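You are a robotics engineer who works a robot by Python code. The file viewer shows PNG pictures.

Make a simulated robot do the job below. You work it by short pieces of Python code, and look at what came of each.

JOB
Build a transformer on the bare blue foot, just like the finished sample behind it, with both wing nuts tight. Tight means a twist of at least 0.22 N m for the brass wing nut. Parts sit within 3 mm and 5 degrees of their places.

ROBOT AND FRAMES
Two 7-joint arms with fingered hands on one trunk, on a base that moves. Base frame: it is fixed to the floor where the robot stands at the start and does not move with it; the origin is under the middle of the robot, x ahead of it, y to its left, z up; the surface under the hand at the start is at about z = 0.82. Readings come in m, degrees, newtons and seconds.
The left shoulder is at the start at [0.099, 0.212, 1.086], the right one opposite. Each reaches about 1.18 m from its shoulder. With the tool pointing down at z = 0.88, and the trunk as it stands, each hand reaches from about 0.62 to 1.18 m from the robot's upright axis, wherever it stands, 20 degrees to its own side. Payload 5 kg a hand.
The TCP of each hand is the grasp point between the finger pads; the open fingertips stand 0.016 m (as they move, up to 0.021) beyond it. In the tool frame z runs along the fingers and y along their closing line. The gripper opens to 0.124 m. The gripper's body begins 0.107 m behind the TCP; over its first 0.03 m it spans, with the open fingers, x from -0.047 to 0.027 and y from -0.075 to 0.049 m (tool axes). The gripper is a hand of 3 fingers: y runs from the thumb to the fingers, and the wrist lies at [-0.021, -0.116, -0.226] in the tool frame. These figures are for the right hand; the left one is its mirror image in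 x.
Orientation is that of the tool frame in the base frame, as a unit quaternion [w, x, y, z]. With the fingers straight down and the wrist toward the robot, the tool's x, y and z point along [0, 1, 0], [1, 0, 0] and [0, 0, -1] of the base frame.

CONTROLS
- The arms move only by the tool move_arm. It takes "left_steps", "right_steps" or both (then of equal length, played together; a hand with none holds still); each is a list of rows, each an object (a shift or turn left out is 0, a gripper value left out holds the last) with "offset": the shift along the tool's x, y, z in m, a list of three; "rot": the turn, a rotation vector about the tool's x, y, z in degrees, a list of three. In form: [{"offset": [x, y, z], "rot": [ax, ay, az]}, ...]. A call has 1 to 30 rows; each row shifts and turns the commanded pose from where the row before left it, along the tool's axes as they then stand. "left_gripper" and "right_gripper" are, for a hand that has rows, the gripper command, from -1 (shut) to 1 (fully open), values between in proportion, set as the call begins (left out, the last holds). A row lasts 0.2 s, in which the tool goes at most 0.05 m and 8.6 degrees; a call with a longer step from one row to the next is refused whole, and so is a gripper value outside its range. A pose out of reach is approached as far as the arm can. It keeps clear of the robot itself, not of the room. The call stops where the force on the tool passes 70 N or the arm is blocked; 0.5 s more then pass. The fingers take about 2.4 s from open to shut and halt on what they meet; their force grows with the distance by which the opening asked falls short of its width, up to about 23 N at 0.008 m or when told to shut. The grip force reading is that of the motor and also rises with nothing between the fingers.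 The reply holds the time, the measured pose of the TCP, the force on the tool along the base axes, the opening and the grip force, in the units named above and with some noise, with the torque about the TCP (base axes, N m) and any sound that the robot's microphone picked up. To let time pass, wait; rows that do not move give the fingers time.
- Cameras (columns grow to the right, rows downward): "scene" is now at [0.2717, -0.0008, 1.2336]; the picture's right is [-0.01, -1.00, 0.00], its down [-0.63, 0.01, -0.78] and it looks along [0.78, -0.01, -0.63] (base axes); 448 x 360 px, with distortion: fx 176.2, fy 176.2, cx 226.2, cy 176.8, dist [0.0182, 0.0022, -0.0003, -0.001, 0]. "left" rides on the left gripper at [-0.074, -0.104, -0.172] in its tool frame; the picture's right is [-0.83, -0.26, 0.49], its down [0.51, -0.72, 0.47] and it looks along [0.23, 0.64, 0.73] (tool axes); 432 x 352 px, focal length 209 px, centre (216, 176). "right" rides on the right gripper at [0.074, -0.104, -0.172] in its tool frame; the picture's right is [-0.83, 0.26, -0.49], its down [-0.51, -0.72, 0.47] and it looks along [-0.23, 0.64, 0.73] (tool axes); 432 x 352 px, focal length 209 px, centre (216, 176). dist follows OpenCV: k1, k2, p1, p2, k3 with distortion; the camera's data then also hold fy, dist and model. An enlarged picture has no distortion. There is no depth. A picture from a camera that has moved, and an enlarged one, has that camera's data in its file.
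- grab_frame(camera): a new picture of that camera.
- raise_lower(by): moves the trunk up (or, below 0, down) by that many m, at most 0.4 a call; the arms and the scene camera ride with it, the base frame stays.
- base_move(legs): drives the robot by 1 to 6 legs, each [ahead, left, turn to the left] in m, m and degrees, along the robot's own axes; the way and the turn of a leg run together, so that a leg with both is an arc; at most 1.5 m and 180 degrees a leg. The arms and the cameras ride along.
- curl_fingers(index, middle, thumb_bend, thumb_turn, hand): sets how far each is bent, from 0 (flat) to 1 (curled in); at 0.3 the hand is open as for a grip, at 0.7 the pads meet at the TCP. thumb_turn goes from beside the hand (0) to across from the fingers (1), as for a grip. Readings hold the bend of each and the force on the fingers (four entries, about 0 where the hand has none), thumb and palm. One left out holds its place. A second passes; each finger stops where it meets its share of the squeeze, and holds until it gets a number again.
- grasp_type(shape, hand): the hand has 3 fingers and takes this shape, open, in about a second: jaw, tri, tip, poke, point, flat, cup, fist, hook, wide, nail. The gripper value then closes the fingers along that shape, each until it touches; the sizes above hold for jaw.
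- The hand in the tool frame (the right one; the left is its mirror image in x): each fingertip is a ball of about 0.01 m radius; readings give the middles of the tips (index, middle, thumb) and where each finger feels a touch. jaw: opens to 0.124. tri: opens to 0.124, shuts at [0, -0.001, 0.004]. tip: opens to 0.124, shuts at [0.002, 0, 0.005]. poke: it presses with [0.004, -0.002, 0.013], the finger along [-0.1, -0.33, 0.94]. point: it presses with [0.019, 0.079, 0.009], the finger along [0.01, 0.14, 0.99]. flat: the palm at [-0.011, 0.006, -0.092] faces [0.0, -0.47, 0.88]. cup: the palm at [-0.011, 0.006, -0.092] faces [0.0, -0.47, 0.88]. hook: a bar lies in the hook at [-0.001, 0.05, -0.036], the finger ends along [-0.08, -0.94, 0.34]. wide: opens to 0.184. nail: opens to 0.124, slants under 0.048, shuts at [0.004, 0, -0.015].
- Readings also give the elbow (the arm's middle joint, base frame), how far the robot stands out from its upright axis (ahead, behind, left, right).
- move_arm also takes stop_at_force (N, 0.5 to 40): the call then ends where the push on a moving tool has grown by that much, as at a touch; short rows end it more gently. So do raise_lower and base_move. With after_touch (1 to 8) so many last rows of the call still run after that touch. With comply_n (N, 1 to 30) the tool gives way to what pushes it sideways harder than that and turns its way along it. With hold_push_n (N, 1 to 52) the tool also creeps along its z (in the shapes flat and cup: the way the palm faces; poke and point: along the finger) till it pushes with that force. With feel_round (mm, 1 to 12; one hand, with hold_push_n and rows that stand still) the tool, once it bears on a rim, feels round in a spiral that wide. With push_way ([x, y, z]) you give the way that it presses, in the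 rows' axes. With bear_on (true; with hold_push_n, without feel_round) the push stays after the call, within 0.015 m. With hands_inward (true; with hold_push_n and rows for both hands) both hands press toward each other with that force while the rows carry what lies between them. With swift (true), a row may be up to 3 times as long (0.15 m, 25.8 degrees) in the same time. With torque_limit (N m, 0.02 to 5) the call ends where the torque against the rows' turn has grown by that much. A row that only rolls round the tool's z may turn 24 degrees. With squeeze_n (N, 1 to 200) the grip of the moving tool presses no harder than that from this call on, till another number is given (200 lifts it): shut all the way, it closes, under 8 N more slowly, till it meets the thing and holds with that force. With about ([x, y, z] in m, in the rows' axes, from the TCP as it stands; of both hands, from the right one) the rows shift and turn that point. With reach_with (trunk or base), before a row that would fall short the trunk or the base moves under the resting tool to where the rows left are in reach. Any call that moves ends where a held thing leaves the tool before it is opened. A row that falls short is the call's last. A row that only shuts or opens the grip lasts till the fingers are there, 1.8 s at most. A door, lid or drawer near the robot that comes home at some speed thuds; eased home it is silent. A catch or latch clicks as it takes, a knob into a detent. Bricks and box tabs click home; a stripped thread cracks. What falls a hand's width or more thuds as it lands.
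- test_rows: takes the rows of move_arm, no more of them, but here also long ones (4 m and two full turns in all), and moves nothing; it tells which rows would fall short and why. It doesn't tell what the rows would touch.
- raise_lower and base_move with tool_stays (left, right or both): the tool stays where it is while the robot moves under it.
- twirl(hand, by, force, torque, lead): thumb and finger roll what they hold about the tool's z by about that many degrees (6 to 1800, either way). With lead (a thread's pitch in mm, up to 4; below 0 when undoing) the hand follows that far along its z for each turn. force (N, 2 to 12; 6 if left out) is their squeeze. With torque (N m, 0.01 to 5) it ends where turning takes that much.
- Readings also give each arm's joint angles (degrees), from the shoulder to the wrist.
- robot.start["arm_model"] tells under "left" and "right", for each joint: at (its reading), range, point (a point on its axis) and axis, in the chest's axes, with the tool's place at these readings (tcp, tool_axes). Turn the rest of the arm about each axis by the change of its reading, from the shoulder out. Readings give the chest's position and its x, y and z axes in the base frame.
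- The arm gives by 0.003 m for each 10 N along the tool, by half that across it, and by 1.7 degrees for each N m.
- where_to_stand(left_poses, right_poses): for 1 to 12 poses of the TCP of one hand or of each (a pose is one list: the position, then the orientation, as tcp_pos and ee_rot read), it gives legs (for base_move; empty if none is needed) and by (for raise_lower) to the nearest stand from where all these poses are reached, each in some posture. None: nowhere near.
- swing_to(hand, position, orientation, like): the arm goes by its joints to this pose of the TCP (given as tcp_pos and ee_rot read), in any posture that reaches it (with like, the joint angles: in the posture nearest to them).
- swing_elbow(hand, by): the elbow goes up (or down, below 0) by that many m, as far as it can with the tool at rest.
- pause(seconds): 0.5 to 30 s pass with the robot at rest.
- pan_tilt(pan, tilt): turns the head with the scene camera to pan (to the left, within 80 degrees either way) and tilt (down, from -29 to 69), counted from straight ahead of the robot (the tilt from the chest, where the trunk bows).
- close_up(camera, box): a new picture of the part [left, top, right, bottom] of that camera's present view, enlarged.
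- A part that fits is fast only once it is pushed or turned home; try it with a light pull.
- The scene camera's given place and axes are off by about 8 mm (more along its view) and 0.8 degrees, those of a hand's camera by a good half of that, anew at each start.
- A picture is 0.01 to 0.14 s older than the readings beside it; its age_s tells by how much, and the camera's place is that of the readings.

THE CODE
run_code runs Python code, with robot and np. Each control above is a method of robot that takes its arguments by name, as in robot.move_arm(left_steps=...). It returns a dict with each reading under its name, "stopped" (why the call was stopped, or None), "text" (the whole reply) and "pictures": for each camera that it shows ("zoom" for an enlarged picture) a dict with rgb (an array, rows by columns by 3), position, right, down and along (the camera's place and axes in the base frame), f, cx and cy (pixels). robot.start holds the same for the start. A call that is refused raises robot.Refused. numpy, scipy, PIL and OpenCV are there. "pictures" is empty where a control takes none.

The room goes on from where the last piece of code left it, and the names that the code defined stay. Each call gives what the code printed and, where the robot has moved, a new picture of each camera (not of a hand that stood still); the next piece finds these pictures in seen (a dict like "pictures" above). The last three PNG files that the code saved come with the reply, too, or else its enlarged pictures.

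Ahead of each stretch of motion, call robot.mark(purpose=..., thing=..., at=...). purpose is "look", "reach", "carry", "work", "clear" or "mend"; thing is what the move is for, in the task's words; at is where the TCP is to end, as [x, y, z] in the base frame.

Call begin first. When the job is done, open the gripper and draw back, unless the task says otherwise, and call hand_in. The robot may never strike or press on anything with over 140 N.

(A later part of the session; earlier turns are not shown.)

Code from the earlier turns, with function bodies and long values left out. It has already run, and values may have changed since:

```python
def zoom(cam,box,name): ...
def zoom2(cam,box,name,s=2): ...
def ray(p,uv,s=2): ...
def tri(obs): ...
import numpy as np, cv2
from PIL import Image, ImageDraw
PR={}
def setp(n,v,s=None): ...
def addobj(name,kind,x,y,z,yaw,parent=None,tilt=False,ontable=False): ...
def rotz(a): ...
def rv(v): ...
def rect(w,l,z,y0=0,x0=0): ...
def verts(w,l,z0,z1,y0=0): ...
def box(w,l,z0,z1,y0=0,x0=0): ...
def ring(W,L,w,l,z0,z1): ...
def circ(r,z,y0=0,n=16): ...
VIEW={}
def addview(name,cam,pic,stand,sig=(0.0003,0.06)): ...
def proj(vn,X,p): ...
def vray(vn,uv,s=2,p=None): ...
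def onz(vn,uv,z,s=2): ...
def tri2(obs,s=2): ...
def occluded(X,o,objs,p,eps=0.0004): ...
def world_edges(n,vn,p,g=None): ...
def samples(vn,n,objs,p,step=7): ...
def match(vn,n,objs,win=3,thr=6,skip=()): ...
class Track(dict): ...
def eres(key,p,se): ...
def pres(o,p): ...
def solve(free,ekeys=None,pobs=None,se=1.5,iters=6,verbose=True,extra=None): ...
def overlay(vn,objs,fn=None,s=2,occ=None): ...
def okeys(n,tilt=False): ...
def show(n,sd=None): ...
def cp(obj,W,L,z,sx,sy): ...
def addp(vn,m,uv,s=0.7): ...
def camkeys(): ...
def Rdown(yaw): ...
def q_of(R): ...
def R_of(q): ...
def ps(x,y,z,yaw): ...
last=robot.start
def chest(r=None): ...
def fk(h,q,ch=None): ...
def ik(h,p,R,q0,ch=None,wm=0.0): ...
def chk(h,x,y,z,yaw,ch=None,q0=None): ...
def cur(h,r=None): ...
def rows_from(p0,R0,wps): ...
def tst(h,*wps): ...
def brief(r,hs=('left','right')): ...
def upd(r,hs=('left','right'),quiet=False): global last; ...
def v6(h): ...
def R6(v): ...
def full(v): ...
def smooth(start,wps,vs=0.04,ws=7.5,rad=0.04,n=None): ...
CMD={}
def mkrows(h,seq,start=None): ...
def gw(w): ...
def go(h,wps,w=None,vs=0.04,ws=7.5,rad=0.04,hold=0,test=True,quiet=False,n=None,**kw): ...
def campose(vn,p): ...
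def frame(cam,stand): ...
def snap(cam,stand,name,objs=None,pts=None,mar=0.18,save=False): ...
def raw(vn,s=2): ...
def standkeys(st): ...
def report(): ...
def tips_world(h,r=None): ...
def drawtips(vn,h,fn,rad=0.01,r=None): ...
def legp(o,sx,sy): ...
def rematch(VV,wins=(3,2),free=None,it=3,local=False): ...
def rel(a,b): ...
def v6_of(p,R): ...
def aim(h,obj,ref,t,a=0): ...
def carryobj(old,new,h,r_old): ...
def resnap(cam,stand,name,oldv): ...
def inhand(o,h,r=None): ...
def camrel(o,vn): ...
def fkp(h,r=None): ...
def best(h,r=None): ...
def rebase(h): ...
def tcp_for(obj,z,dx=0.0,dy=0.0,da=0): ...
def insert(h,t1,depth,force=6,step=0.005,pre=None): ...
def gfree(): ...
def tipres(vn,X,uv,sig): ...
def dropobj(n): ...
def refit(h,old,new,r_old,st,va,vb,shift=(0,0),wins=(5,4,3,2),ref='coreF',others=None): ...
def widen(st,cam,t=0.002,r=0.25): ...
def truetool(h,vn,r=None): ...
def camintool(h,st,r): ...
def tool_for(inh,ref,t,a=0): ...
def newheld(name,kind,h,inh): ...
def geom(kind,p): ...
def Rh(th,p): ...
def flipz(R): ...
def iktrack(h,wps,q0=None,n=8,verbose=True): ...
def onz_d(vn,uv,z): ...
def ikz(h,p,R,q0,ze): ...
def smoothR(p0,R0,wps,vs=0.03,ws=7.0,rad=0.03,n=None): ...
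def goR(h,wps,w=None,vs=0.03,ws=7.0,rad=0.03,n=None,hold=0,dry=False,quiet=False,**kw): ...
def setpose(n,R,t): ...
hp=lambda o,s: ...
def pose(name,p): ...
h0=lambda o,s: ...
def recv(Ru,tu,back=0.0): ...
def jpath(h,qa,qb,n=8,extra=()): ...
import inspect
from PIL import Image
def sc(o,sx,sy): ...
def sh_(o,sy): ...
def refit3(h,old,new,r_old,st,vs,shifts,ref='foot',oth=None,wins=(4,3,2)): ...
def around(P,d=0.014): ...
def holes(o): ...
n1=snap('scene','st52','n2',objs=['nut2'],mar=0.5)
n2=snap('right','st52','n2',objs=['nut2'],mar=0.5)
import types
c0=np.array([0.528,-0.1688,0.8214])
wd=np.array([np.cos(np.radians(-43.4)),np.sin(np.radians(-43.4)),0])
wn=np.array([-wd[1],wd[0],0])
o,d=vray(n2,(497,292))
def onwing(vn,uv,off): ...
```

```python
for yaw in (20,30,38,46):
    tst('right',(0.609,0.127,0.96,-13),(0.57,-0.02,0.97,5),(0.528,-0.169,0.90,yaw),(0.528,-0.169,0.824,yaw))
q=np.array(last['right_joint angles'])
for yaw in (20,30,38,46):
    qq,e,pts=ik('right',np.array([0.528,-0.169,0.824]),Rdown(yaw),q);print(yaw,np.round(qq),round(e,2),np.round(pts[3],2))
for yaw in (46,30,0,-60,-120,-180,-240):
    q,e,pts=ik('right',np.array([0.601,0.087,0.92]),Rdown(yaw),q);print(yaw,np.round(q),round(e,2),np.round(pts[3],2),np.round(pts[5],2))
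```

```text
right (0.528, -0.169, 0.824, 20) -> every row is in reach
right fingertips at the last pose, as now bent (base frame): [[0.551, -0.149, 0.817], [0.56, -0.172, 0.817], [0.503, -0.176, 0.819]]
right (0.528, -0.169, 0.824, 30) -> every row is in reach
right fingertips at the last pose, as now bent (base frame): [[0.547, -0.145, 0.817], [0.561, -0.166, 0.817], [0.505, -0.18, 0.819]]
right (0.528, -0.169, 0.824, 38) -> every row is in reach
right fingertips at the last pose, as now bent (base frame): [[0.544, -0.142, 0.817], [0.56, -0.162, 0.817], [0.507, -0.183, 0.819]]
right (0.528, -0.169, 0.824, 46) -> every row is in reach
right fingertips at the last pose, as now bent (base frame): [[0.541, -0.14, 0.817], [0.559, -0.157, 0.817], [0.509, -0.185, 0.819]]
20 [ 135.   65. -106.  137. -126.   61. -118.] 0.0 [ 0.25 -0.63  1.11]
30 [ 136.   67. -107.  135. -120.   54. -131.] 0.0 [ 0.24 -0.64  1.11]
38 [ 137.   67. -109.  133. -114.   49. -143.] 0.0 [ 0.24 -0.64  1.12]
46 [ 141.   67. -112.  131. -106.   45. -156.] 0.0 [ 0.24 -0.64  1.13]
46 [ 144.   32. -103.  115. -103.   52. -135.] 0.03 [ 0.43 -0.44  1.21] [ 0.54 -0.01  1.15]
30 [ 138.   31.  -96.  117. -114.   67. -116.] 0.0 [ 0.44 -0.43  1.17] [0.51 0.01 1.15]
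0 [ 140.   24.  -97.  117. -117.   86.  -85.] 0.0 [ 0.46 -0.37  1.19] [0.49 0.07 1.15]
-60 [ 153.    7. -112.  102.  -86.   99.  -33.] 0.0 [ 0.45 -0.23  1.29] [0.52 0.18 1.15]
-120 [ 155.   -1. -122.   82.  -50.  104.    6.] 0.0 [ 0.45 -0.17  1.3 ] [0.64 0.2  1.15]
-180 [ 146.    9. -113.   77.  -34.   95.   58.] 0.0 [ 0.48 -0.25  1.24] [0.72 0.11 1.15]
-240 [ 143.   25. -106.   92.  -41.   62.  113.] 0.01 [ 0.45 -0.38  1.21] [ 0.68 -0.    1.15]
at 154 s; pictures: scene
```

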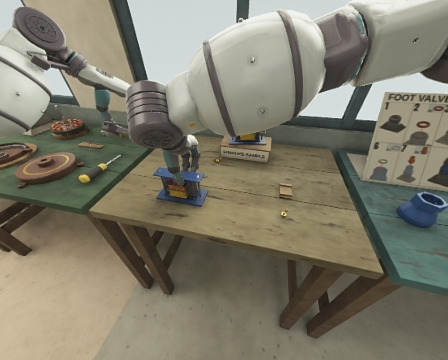

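```python
c=CMD['right'].copy()
robot.mark(purpose='clear',thing='blue strap',at=[float(c[0]),float(c[1]),0.96])
up=c.copy();up[2]+=0.0015
seq=[up,up,up]+[up+np.r_[0,0,dz,0,0,0] for dz in (0.006,0.02,0.04)]
r=upd(robot.move_arm(right_steps=mkrows('right',seq),right_gripper=gw(0.062),squeeze_n=200),('right',));CMD['right']=seq[-1].copy()
robot.mark(purpose='reach',thing='wing nut',at=[0.528,-0.169,0.825])
go('right',[(0.59,0.03,0.97,5),(0.528,-0.169,0.90,38),(0.528,-0.169,0.875,40)],w=0.10)
r=upd(robot.grasp_type(shape='nail',hand='right'),('right',))
```

```text
t 156.1 stopped: None
  right [0.6094 0.1284 0.9497] yaw -14.06 tilt [0.87 3.73] F [0.1, 0.0, 0.3] M [0.0, 0.0, -0.02] w 0.0608 g 0.1 ff [0.0, 0.0, 0.1, 0.1, 0.1, 0.0]
     tips [[0.0093, 0.0406, 0.0056], [-0.0159, 0.0408, 0.0045], [-0.0006, -0.0423, 0.0026]] q [150.6, 15.8, -104.8, 111.1, -106.9, 83.3, -67.8]
  extra {"right joints allow a turn about the tool's z of": [280.0, -80.0]}
t 158.6 stopped: None
  right [ 0.5276 -0.1681  0.8746] yaw 40.10 tilt [-0.3  -0.11] F [0.4, 0.2, -0.2] M [-0.01, 0.01, -0.03] w 0.0991 g 0.0 ff [0.1, 0.1, 0.1, 0.1, 0.0, 0.0]
     tips [[0.0087, 0.0603, 0.0048], [-0.0161, 0.0591, 0.0041], [-0.001, -0.0613, 0.0029]] q [145.8, 67.2, -110.0, 133.1, -104.2, 51.0, -148.2]
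  extra {"right joints allow a turn about the tool's z of": [330.0, -10.0]}
  cmd-meas mm [ 0.4 -0.9  0.4] [-0.1   0.11 -0.3 ]
t 159.5 stopped: None
  right [ 0.5273 -0.1681  0.875 ] yaw 40.10 tilt [-0.46 -0.17] F [1.3, -0.5, 0.9] M [0.03, -0.01, 0.0] w 0.1165 g 0.1 ff [0.0, 0.0, 0.0, 0.0, 0.1, 0.1]
     tips [[0.0001, 0.071, 0.0032], [-0.0135, -0.0036, -0.0516], [0.0002, -0.0738, 0.0019]] q [145.8, 67.2, -110.0, 133.1, -104.1, 51.0, -148.0]
at 160 s; pictures: scene, right
```

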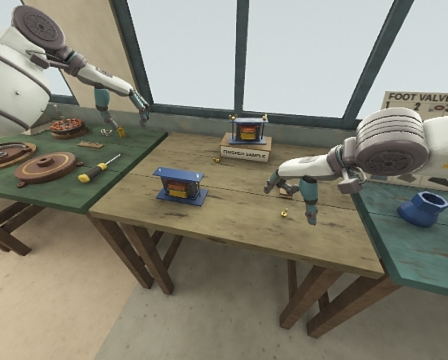

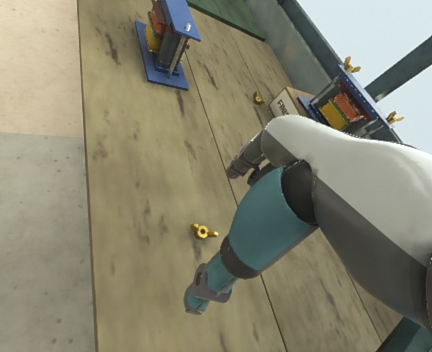

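```python
PR['nh']=0.0085;PR['nr']=0.0073
WP=np.array([(7,0.8),(11.8,2.7),(17.5,10.5),(15.8,17.2),(11,17.2),(5.5,8.5)])/1000
def nutlines(R,t):
    L=[];th=np.linspace(0,2*np.pi,40)
    for rr,z in ((0.0073,0),(0.0073,0.0085),(0.0033,0.0085)): L.append(np.c_[rr*np.cos(th),rr*np.sin(th),0*th+z])
    for s in (1,-1):
        for o in (0.0016,-0.0016):
            P=np.c_[s*WP[:,0],0*WP[:,0]+o,WP[:,1]]
            L.append(np.concatenate([np.linspace(P[i],P[i+1],8) for i in range(len(P)-1)]))
    return np.concatenate(L)@R.T+t
def drawnut(vn,nuts,fn,h=None,extra=None):
    im=Image.fromarray(VIEW[vn]['pic']['rgb']);im=im.resize((im.width*2,im.height*2),Image.LANCZOS);D=ImageDraw.Draw(im)
    for R,t in nuts:
        for u,v in proj(vn,nutlines(R,t),PR)*2: D.rectangle([u-0.5,v-0.5,u+0.5,v+0.5],fill=(255,0,255))
    if h:
        Rc,o=campose(vn,PR)
        for X in tips_world(h):
            d=X-o;d/=np.linalg.norm(d);a=np.cross(d,[0,0,1]);a/=np.linalg.norm(a);b=np.cross(d,a)
            for t in np.linspace(0,2*np.pi,60):
                u,v=proj(vn,X+0.008*(a*np.cos(t)+b*np.sin(t)),PR)[0]*2;D.rectangle([u-1,v-1,u,v],fill=(0,255,255))
    if extra is not None:
        for u,v in proj(vn,np.array(extra),PR)*2: D.ellipse([u-2,v-2,u+2,v+2],fill=(0,255,0))
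    im.save(fn+'.png')
N2=(rotz(-43.4),c0.copy())
a=snap('right','st53','n',pts=around(c0+[0,0,0.01],0.02),mar=0)
drawnut(a,[N2],'o0')
b=snap('scene','st53','n',pts=around(c0+[0,0,0.03],0.05),mar=0)
drawnut(b,[N2],'o1','right')
```

```text
at 162 s; pictures: o0.png, o1.png
```

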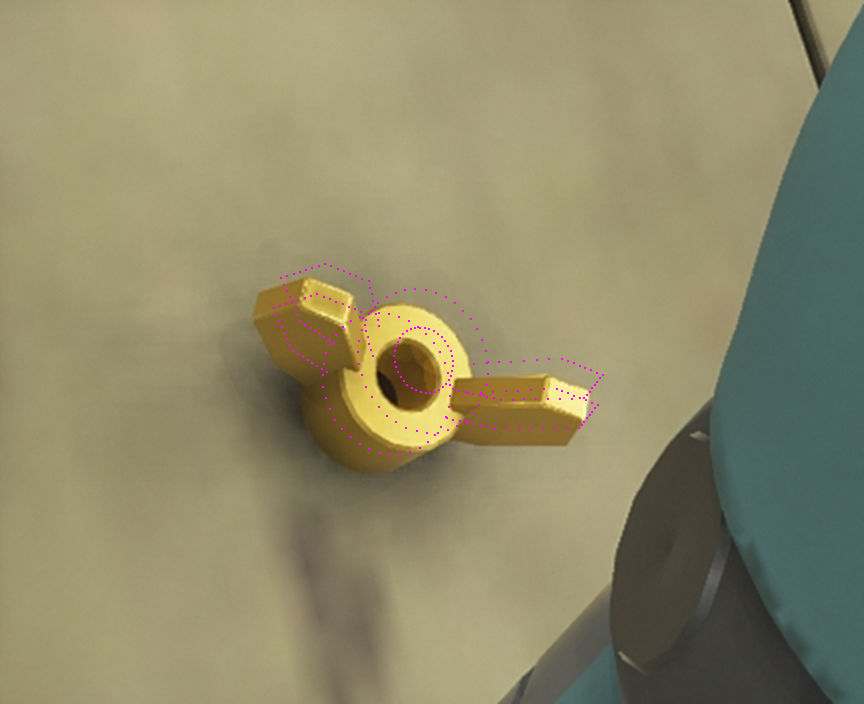

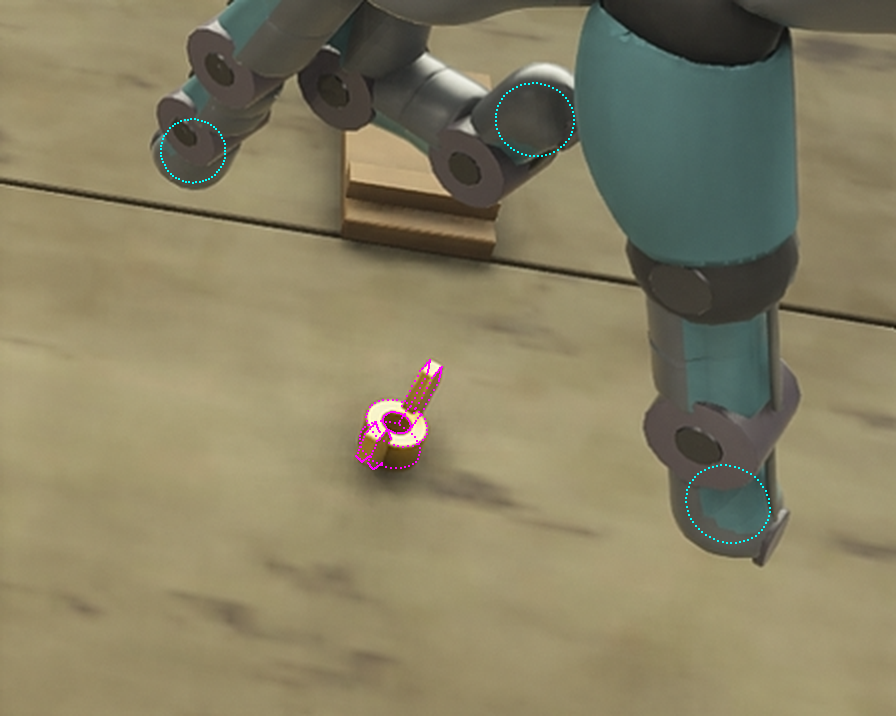

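```python
p,R=cur('right')
for uv,z in [((407,375),0.8299),((326,298),0.8386),((567,398),0.8386)]:
    P=onz(a,uv,z);print(P,np.round(R.T@(P-p)*1000,1))
print(tri2([(a,(407,375)),(b,(397,422))]))
print(p,best('right'),fkp('right'),CMD['right'])
drawnut(b,[N2],'o1')
```

```text
[ 0.5255 -0.1694  0.8299] [ 0.1 -1.8 45.1]
[ 0.5161 -0.1598  0.8386] [13.5 -2.9 36.5]
[ 0.5355 -0.1788  0.8386] [-13.6  -0.3  36.4]
(array([ 0.5265, -0.1689,  0.8304]), [1.2, 1.2])
[ 0.5273 -0.1681  0.875 ] [ 0.5271 -0.1685  0.8747] [ 0.5265 -0.168   0.8753] [ 0.528 -0.169  0.875 40.     0.     0.   ]
at 162 s; pictures: o1.png
```

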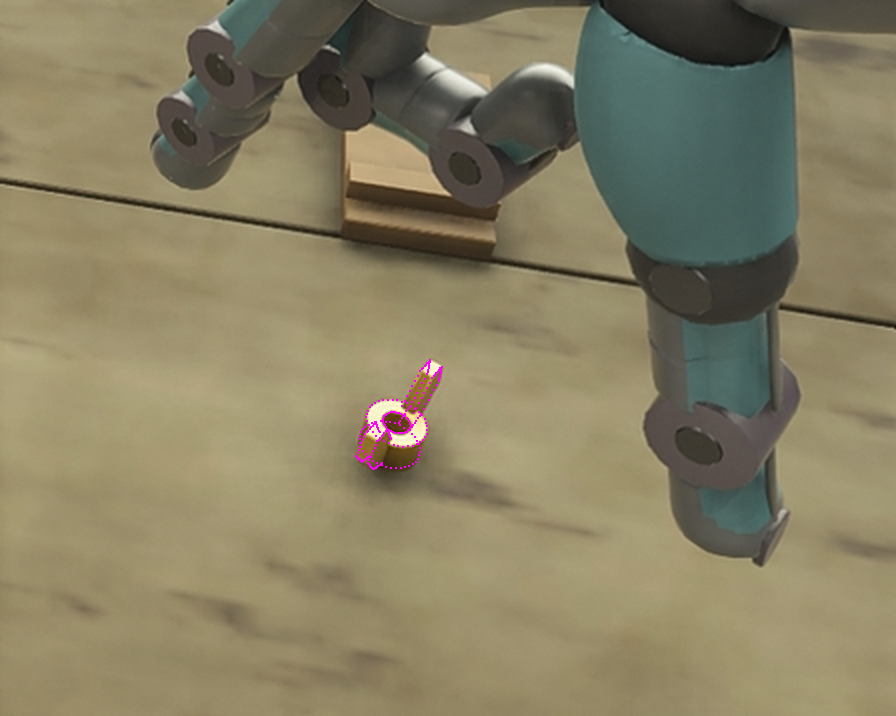

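```python
r=go('right',[(0.5286,-0.1718,0.8425,41)],w=0.027,n=7,hold=2)
a=snap('right','st54','n',pts=around(c0+[0,0,0.015],0.022),mar=0)
drawnut(a,[N2],'o0','right')
b=snap('scene','st54','n',pts=around(c0+[0,0,0.02],0.035),mar=0)
drawnut(b,[N2],'o1','right')
```

```text
t 166.8 stopped: None
  right [ 0.5282 -0.1716  0.8449] yaw 40.97 tilt [ 0.16 -0.2 ] F [-0.6, 0.3, 0.1] M [-0.04, 0.01, -0.02] w 0.0292 g 3.5 ff [0.0, 0.1, 0.1, 0.0, 0.0, 0.1]
     tips [[0.0052, 0.0197, -0.0164], [-0.0133, -0.0039, -0.0593], [0.0028, -0.0279, -0.0174]] q [142.4, 67.6, -110.8, 132.8, -107.8, 48.6, -148.8]
  extra {'left_mean force': [-0.35, -0.37, -0.09], 'right_mean force': [-0.09, 0.33, -0.18], "right joints allow a turn about the tool's z of": [330.0, -10.0]}
  cmd-meas mm [ 0.4 -0.2 -2.4] [0.03 0.2  0.16]
at 167 s; pictures: scene, right, o0.png, o1.png
```

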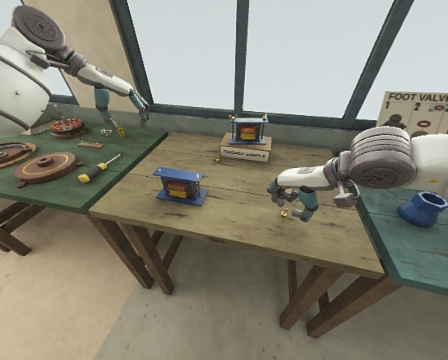

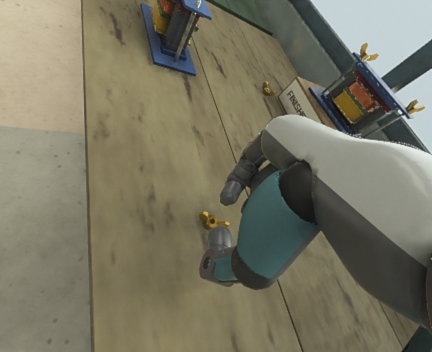

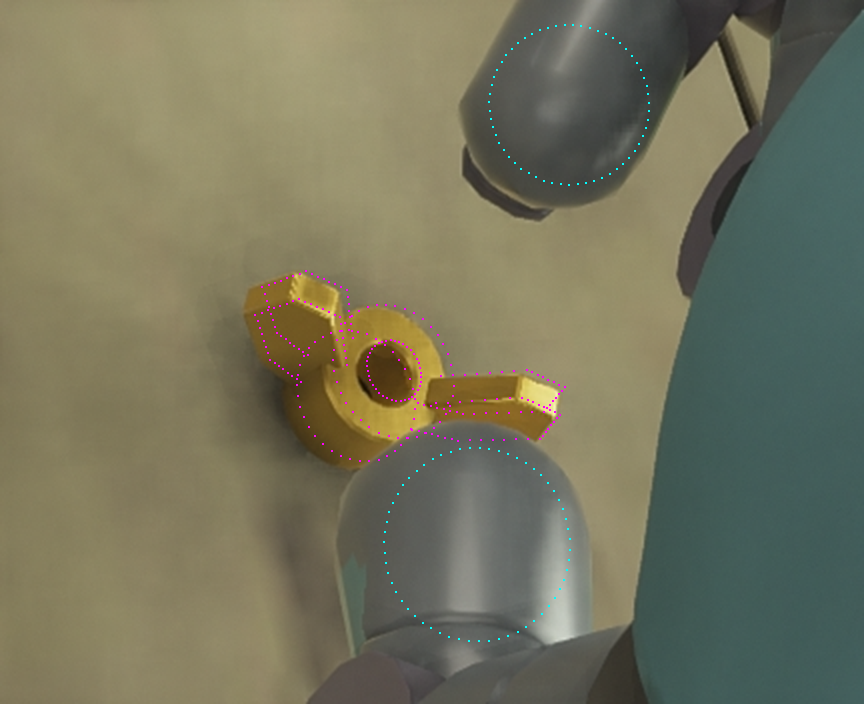

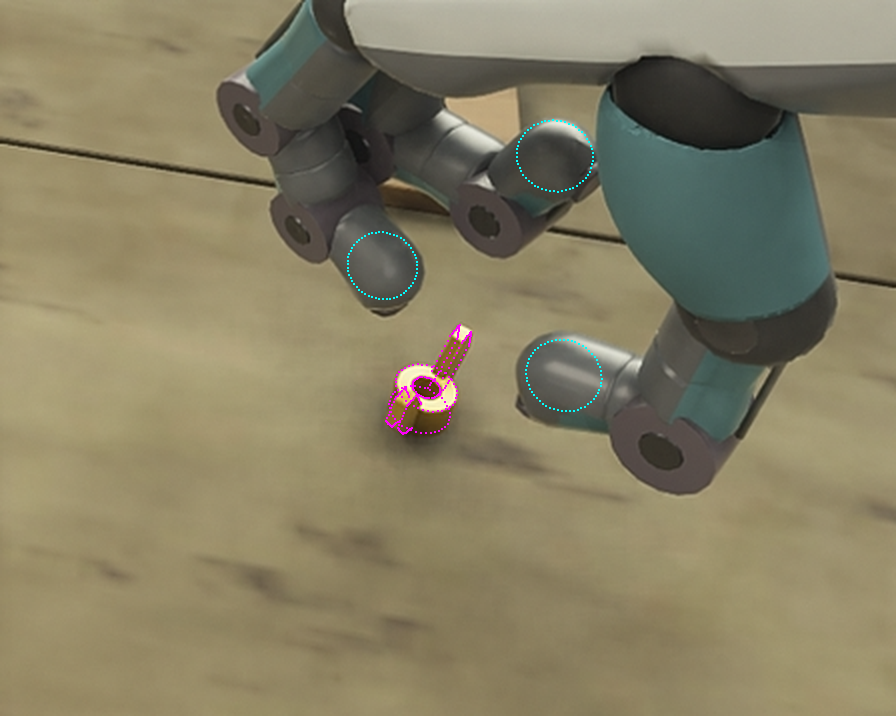

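```python
p,R=cur('right')
P=onz(a,(385,372),0.8299);nt=R.T@(P-p);print(P,np.round(nt*1000,1))
T=np.array(last['right_fingertips']);mid=(T[0]+T[2])/2;print(mid)
d=R@np.r_[nt[0]-mid[0],nt[1]-(mid[1]+0.001),0];print(d)
t1=CMD['right'].copy();t1[:2]+=d[:2];t1[2]=0.836
r=insert('right',t1,0.018,force=3,step=0.003)
a=snap('right','st55','n',pts=around(c0+[0,0,0.012],0.020),mar=0)
drawnut(a,[N2],'o0','right')
b=snap('scene','st55','n',pts=around(c0+[0,0,0.015],0.03),mar=0)
drawnut(b,[N2],'o1','right')
```

```text
[ 0.5268 -0.1685  0.8299] [ 3.3  1.  15. ]
[ 0.004  -0.0041 -0.0169]
[0.0036 0.0021 0.    ]
t 168.7 stopped: None
  right [ 0.5321 -0.17    0.8193] yaw 40.97 tilt [ 0.01 -0.26] F [0.2, 0.5, 0.0] M [0.03, -0.01, 0.02] w 0.0279 g 0.0 ff [0.0, 0.0, 0.0, 0.1, 0.0, 0.1]
     tips [[0.0056, 0.0221, -0.0147], [-0.0128, -0.0041, -0.0574], [0.0033, -0.0248, -0.017]] q [139.8, 66.7, -112.3, 131.9, -111.7, 46.5, -147.3]
  extra {"right joints allow a turn about the tool's z of": [330.0, -10.0]}
fk [ 0.5316 -0.1698  0.8204] best [ 0.5321 -0.1703  0.8194]
at 169 s; pictures: scene, right, o0.png, o1.png
```

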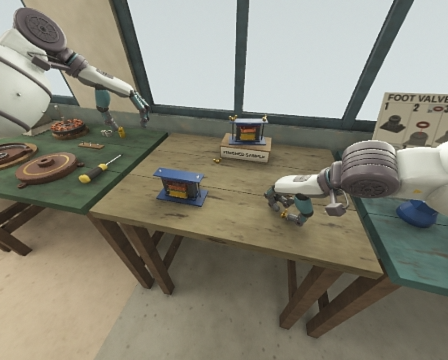

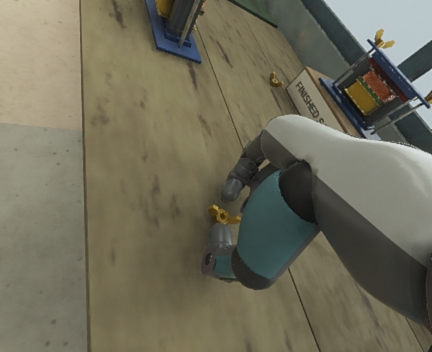

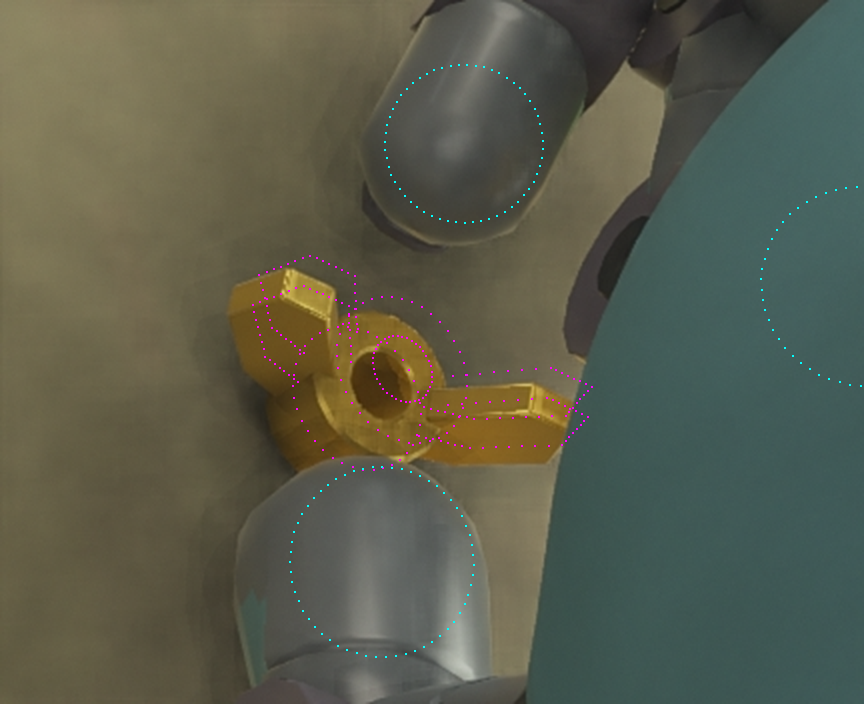

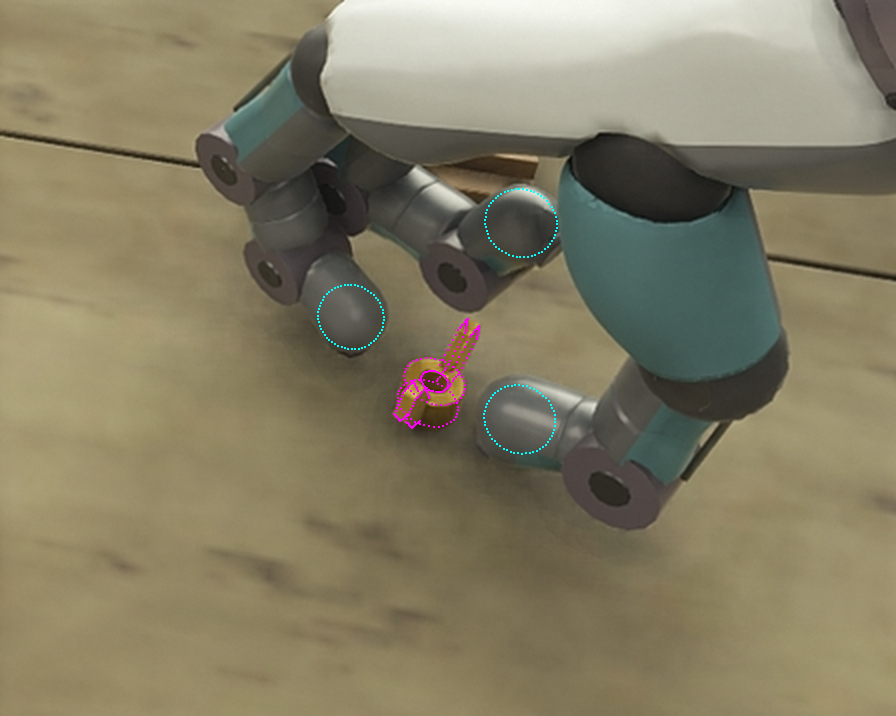

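```python
p,R=cur('right')
P=onz(a,(381,383),0.8299);nt=R.T@(P-p);print(P,np.round(nt*1000,1))
print(tri2([(a,(381,383)),(b,(434,380))]))
T=np.array(last['right_fingertips']);mid=(T[0]+T[2])/2;print(mid)
d=R@np.r_[nt[0]-mid[0],nt[1]-(mid[1]+0.0005),0]*0.6;print(d)
t1=CMD['right'].copy();t1[:2]+=d[:2];t1[2]-=0.001
r=insert('right',t1,0.007,force=3,step=0.0015)
a=resnap('right','st56','n',a);drawnut(a,[N2],'o0','right')
b=resnap('scene','st56','n',b);drawnut(b,[N2],'o1','right')
```

```text
[ 0.5249 -0.1692  0.8299] [  5.3  -4.9 -10.6]
(array([ 0.5275, -0.1689,  0.8288]), [1.4, 1.4])
[ 0.0044 -0.0013 -0.0158]
[-0.0022 -0.0012  0.    ]
t 170.7 stopped: stopped in row 6 (right hand): the force on the tool changed by as much as was asked; the commanded pose now lies on the row's line, as far along as the tool got
  right [ 0.5298 -0.171   0.815 ] yaw 40.97 tilt [ 0.06 -0.15] F [0.2, -1.1, 3.7] M [0.08, 0.0, 0.03] w 0.0275 g 0.2 ff [2.5, 0.0, 0.0, 0.0, 0.0, 0.2]
     tips [[0.0044, 0.0235, -0.015], [-0.0128, -0.0041, -0.0574], [0.0033, -0.0248, -0.017]] q [139.1, 67.1, -112.2, 132.2, -112.5, 46.3, -147.3]
  extra {'right_touch': [[0.01, 0.0186, -0.0051], None, None], "right joints allow a turn about the tool's z of": [330.0, -10.0], 'stopped in row 6 (right hand)': "the force on the tool changed by as much as was asked; the commanded pose now lies on the row's line, as far along as the tool got"}
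fk [ 0.529  -0.1712  0.8161] best [ 0.5296 -0.1715  0.8151]
at 171 s; pictures: scene, right, o0.png, o1.png
```

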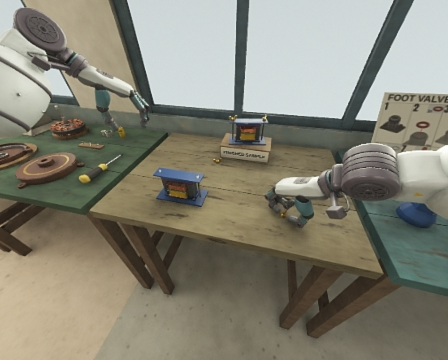

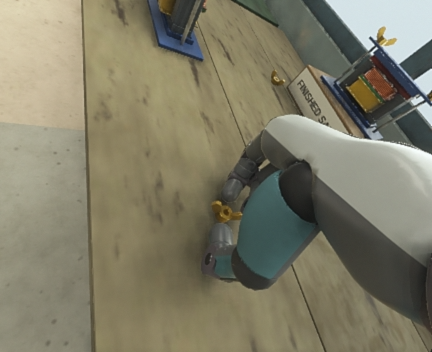

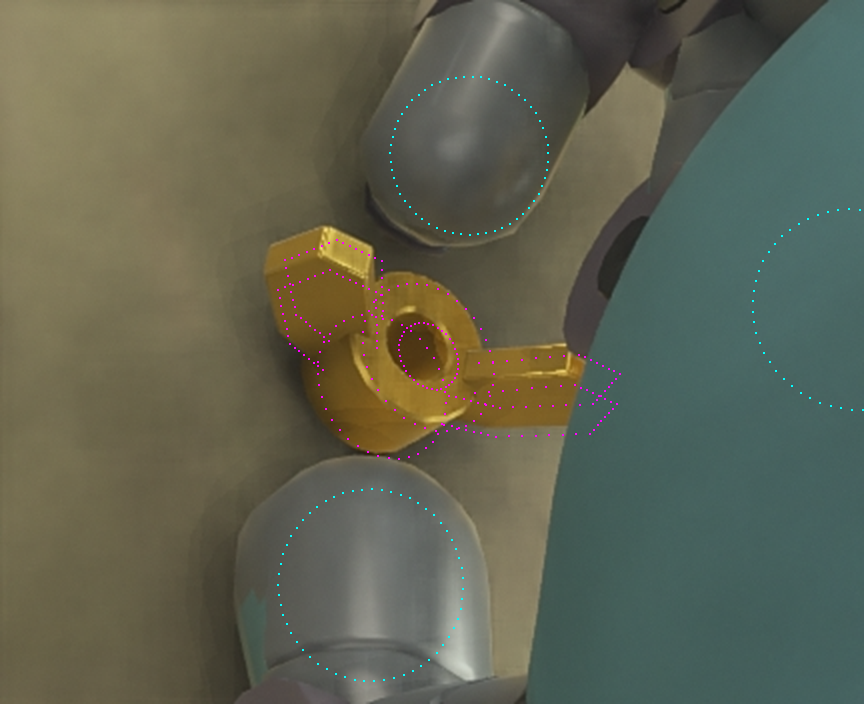

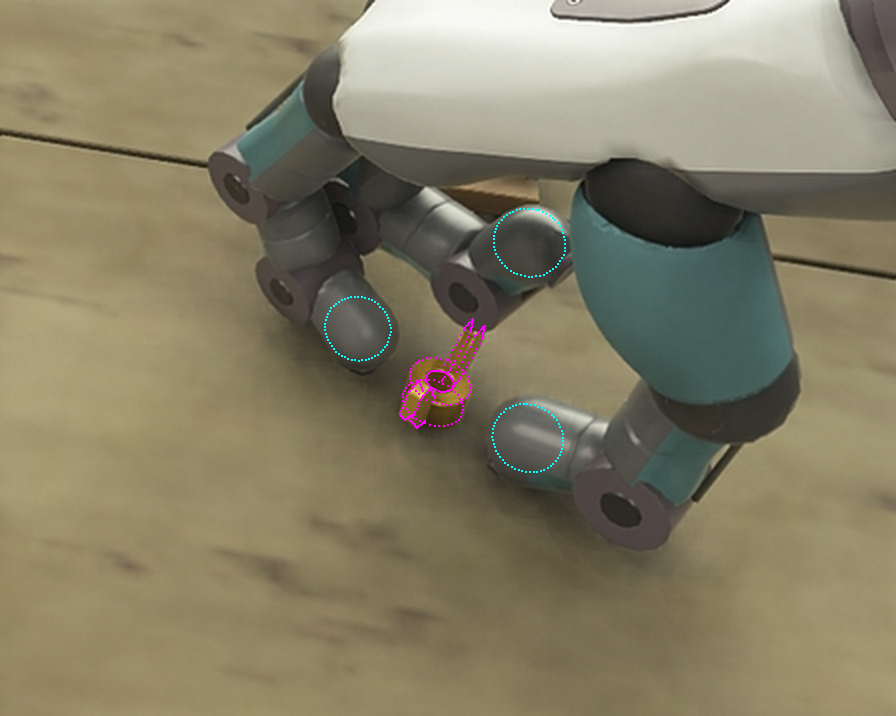

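```python
def intool(vn,uv,z,h,r=None):
    "point of the picture at tool height z, in the tool frame (camera-relative)"
    p,R=truetool(h,vn,r);o,d=vray(vn,uv);o=R.T@(o-p);d=R.T@d;return o+d*(z-o[2])/d[2]
print(np.round(intool(a,(418,347),-0.0136,'right')*1000,1),np.round(intool(a,(468,140),-0.015,'right')*1000,1),np.round(intool(a,(363,578),-0.017,'right')*1000,1))
```

```text
[  3.6   1.2 -13.6] [  5.1  25.2 -15. ] [  4.2 -24.6 -17. ]
at 171 s; pictures: none, as the robot has not moved
```

```python
r=upd(robot.move_arm(right_steps=[{'offset':[0,0,0],'rot':[0,0,0]}]*5,right_gripper=-1,squeeze_n=6,hold_push_n=3),('right',))
a=resnap('right','st57','n',a);drawnut(a,[],'o0','right')
b=resnap('scene','st57','n',b);drawnut(b,[],'o1')
```

```text
t 173.4 stopped: None
  right [ 0.5284 -0.1716  0.8142] yaw 40.97 tilt [ 0.06 -0.15] F [-0.1, -0.5, 2.3] M [0.05, -0.04, 0.02] w 0.0111 g 6.0 ff [6.2, 0.0, 0.0, 0.0, 4.7, 0.1]
     tips [[0.0062, 0.0136, -0.0158], [-0.0128, -0.0029, -0.0713], [0.0024, -0.0179, -0.0165]] q [138.9, 67.1, -112.2, 132.1, -112.6, 46.2, -147.2]
  extra {'left_mean force': [0.09, -0.15, 0.23], 'right_mean force': [0.21, -0.79, 3.03], 'right_touch': [[0.0049, 0.0084, -0.0124], None, [0.0031, -0.0092, -0.0154]], "right joints allow a turn about the tool's z of": [330.0, -10.0]}
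at 173 s; pictures: scene, right, o0.png, o1.png
```

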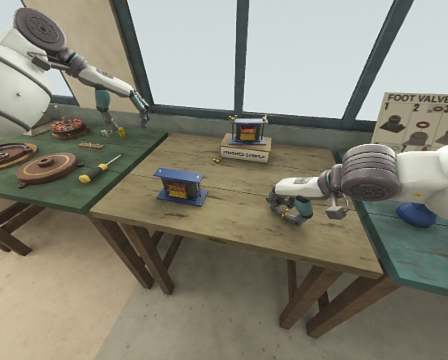

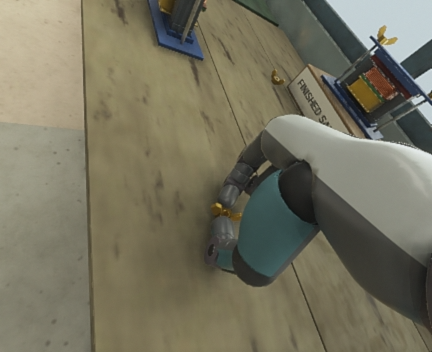

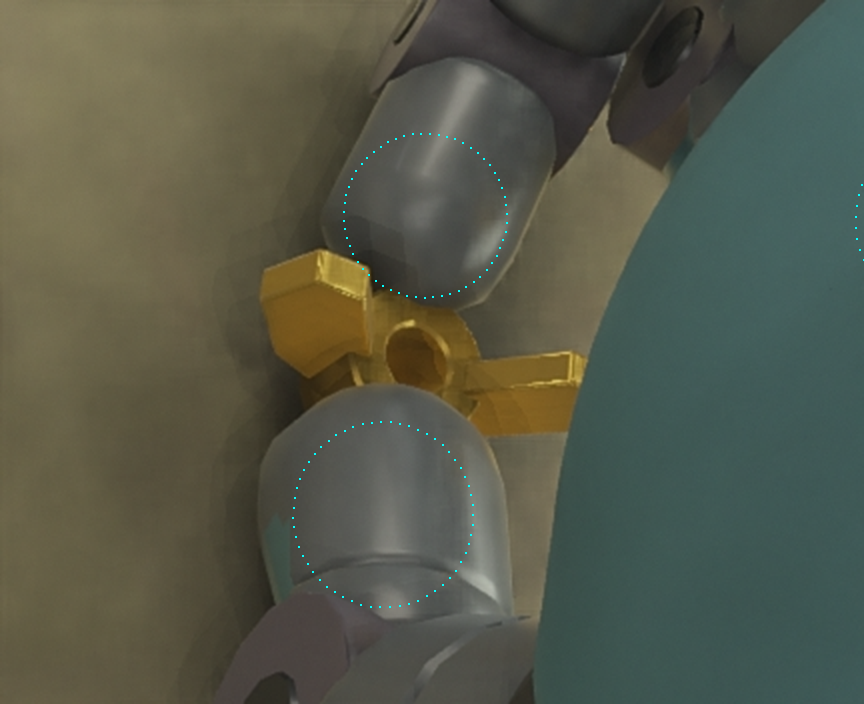

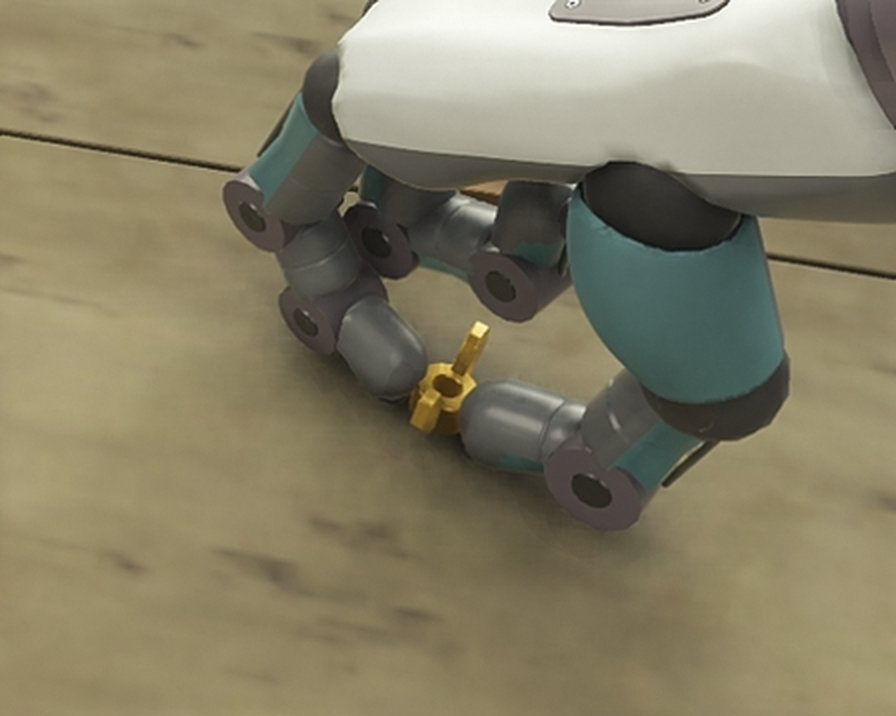

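```python
robot.mark(purpose='carry',thing='wing nut',at=[0.602,0.085,0.915])
c=v6('right');c[:3]=best('right');c[2]-=0.0008;c[4:]=0;c[3]=41;CMD['right']=c
r=go('right',[c+np.r_[0,0,0.016,0,0,0]],n=3,hold=0)
a0=a
a=resnap('right','st58','n',a);drawnut(a,[],'o0')
b=resnap('scene','st58','n',b);drawnut(b,[],'o1')
```

```text
t 174.4 stopped: None
  right [ 0.5306 -0.173   0.8303] yaw 40.97 tilt [ 0.01 -0.26] F [0.4, -0.6, -0.6] M [0.03, -0.01, 0.0] w 0.0106 g 6.3 ff [4.0, 0.0, 0.0, 0.0, 4.0, 0.0]
     tips [[0.0062, 0.0136, -0.0158], [-0.0128, -0.0029, -0.0713], [0.0024, -0.0179, -0.0165]] q [140.0, 67.3, -111.1, 132.2, -110.3, 47.4, -148.2]
  extra {'right_touch': [[0.004, 0.0053, -0.0141], None, [0.0028, -0.0077, -0.0145]], "right joints allow a turn about the tool's z of": [330.0, -10.0]}
  cmd-meas mm [-1.6  1.  -1.2] [0.03 0.26 0.01]
at 174 s; pictures: scene, right, o0.png, o1.png
```

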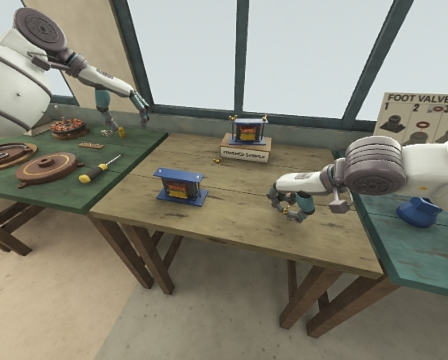

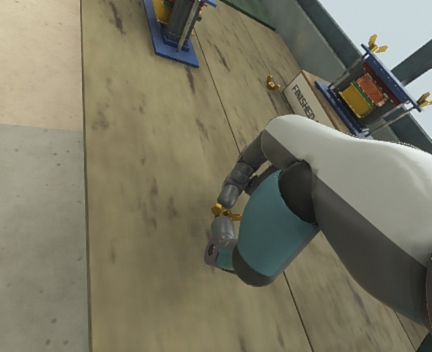

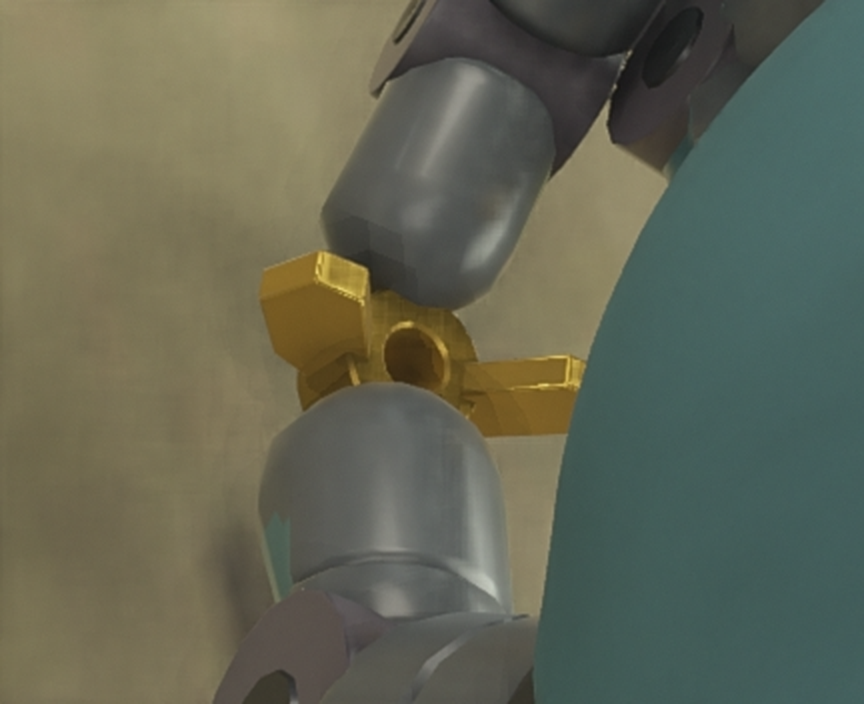

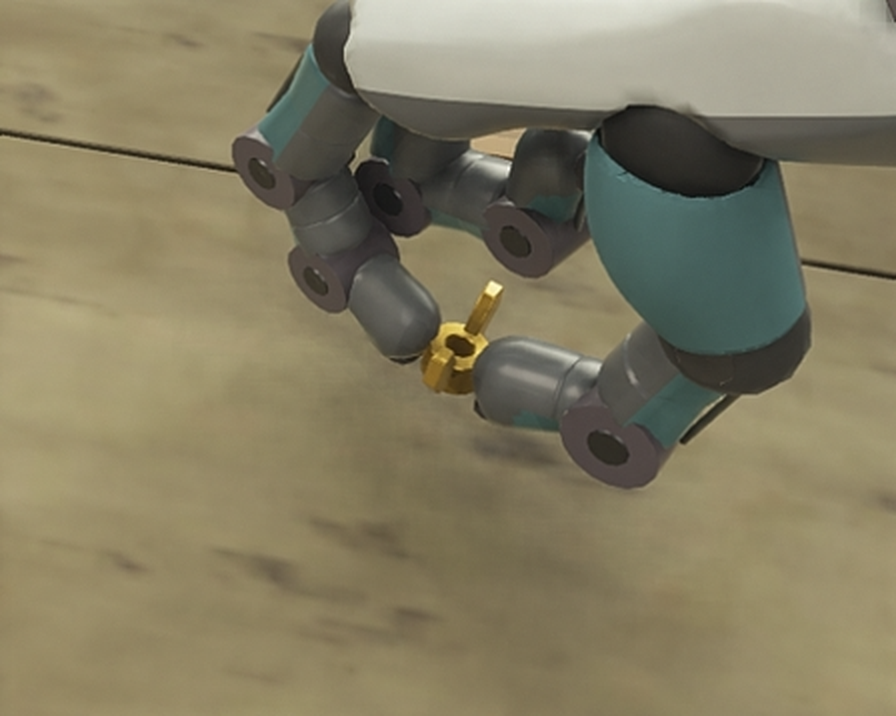

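```python
import time,cv2
time.sleep(2)
a1=resnap('right','st58','n2',a)
def shift(v0,v1,box):
    x0,y0,x1,y1=[int(k/2) for k in box]
    g=lambda v:cv2.cvtColor(VIEW[v]['pic']['rgb'],cv2.COLOR_RGB2GRAY).astype(np.float32)
    A=g(v0)[y0:y1,x0:x1];res=cv2.matchTemplate(g(v1),A,cv2.TM_CCOEFF_NORMED);j,i=np.unravel_index(res.argmax(),res.shape)
    dx=(res[j,i-1]-res[j,i+1])/(2*(res[j,i-1]-2*res[j,i]+res[j,i+1]));dy=(res[j-1,i]-res[j+1,i])/(2*(res[j-1,i]-2*res[j,i]+res[j+1,i]))
    return np.round([(i+dx-x0)*2,(j+dy-y0)*2,res.max()],2)
for bx in [(296,244,372,310),(376,312,460,380),(530,345,590,400)]: print(shift(a0,a,bx),shift(a,a1,bx))
```

```text
[-1.8   0.35  0.87] [ 0.04 -0.02  1.  ]
[-2.43  0.9   0.94] [-0.01  0.01  1.  ]
[-2.57  3.23  0.78] [0.01 0.02 1.  ]
at 174 s; pictures: 542_zoom.png
```

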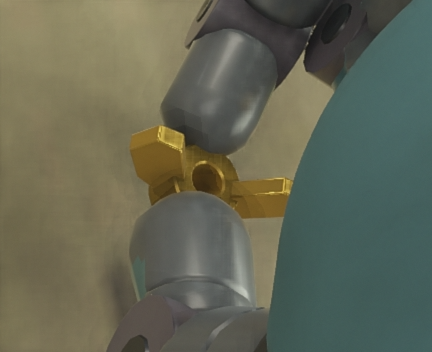

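```python
r=upd(robot.pause(seconds=1.0),('right',))
a1=resnap('right','st58b','n2',a)
for bx in [(296,244,372,310),(376,312,460,380),(530,345,590,400)]: print(shift(a,a1,bx))
```

```text
t 175.4 stopped: None
  right [ 0.5308 -0.1728  0.8303] yaw 40.97 tilt [ 0.01 -0.26] F [-0.4, 0.3, -1.1] M [-0.01, 0.01, -0.01] w 0.0106 g 5.7 ff [4.0, 0.0, 0.1, 0.1, 4.0, 0.0]
     tips [[0.0062, 0.0136, -0.0158], [-0.0128, -0.0029, -0.0713], [0.0024, -0.0179, -0.0165]] q [140.0, 67.3, -111.1, 132.2, -110.3, 47.4, -148.2]
  extra {'left_mean force': [-0.2, -0.06, 0.03], 'right_mean force': [0.14, -0.03, -0.18], 'right_touch': [[0.0046, 0.0055, -0.0139], None, [0.0022, -0.0083, -0.0149]]}
[ 0.05 -0.04  1.  ]
[-0.01  0.01  0.99]
[0.05 0.02 0.99]
at 175 s; pictures: scene, 545_zoom.png
```

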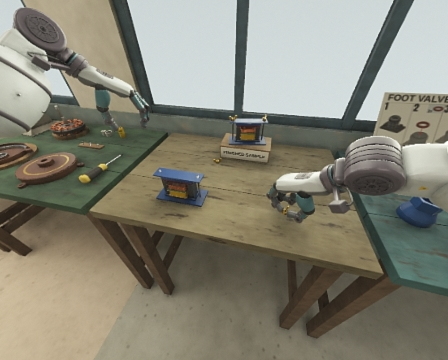

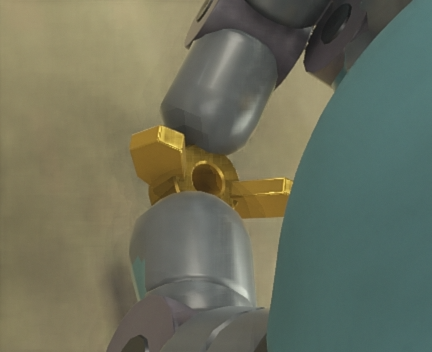

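```python
Rf,tf=pose('foot',PR);SL=tf+Rf@np.array([0,PR['sy'],PR['sh']]);SR=tf+Rf@np.array([0,-PR['sy'],PR['sh']]);print(SL,SR)
g=SR-Rdown(41)@np.array([0.0036,0.0003,0])
r=go('right',[(0.545,-0.11,0.92,41),(g[0]-0.004,g[1]-0.02,0.945,41),(g[0],g[1],0.921,41)],vs=0.025,rad=0.03,hold=1)
pts=around(SR+[0,0,0.010],0.02)
a=snap('right','st59','n',pts=pts,mar=0);b=snap('scene','st59','n',pts=pts,mar=0);c=snap('left','st59','n',pts=pts,mar=0)
p,R=cur('right');NH=(rotz(-43.4),best('right')+R@np.array([0.0036,0.0003,-0.006]))
for i,v in enumerate((a,b,c)): drawnut(v,[NH],f'o{i}',extra=[SR,SR-[0,0,0.0071]])
```

```text
[0.6298 0.2081 0.9183] [0.6013 0.0872 0.9183]
t 178.9 stopped: None
  right [0.6055 0.0827 0.9215] yaw 40.97 tilt [ 0.01 -0.26] F [-0.3, -0.6, 0.0] M [-0.01, 0.01, 0.01] w 0.0106 g 5.9 ff [3.9, 0.0, 0.0, 0.1, 3.9, 0.0]
     tips [[0.0062, 0.0136, -0.0158], [-0.0128, -0.0029, -0.0713], [0.0024, -0.0179, -0.0165]] q [143.3, 31.9, -103.0, 115.4, -106.5, 54.4, -128.7]
  extra {'right_touch': [[0.0041, 0.0065, -0.0143], None, [0.001, -0.0082, -0.0146]], "right joints allow a turn about the tool's z of": [330.0, -20.0]}
  cmd-meas mm [-2.1  1.6 -0.5] [0.03 0.26 0.01]
at 179 s; pictures: scene, right, o0.png, o1.png, o2.png
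```

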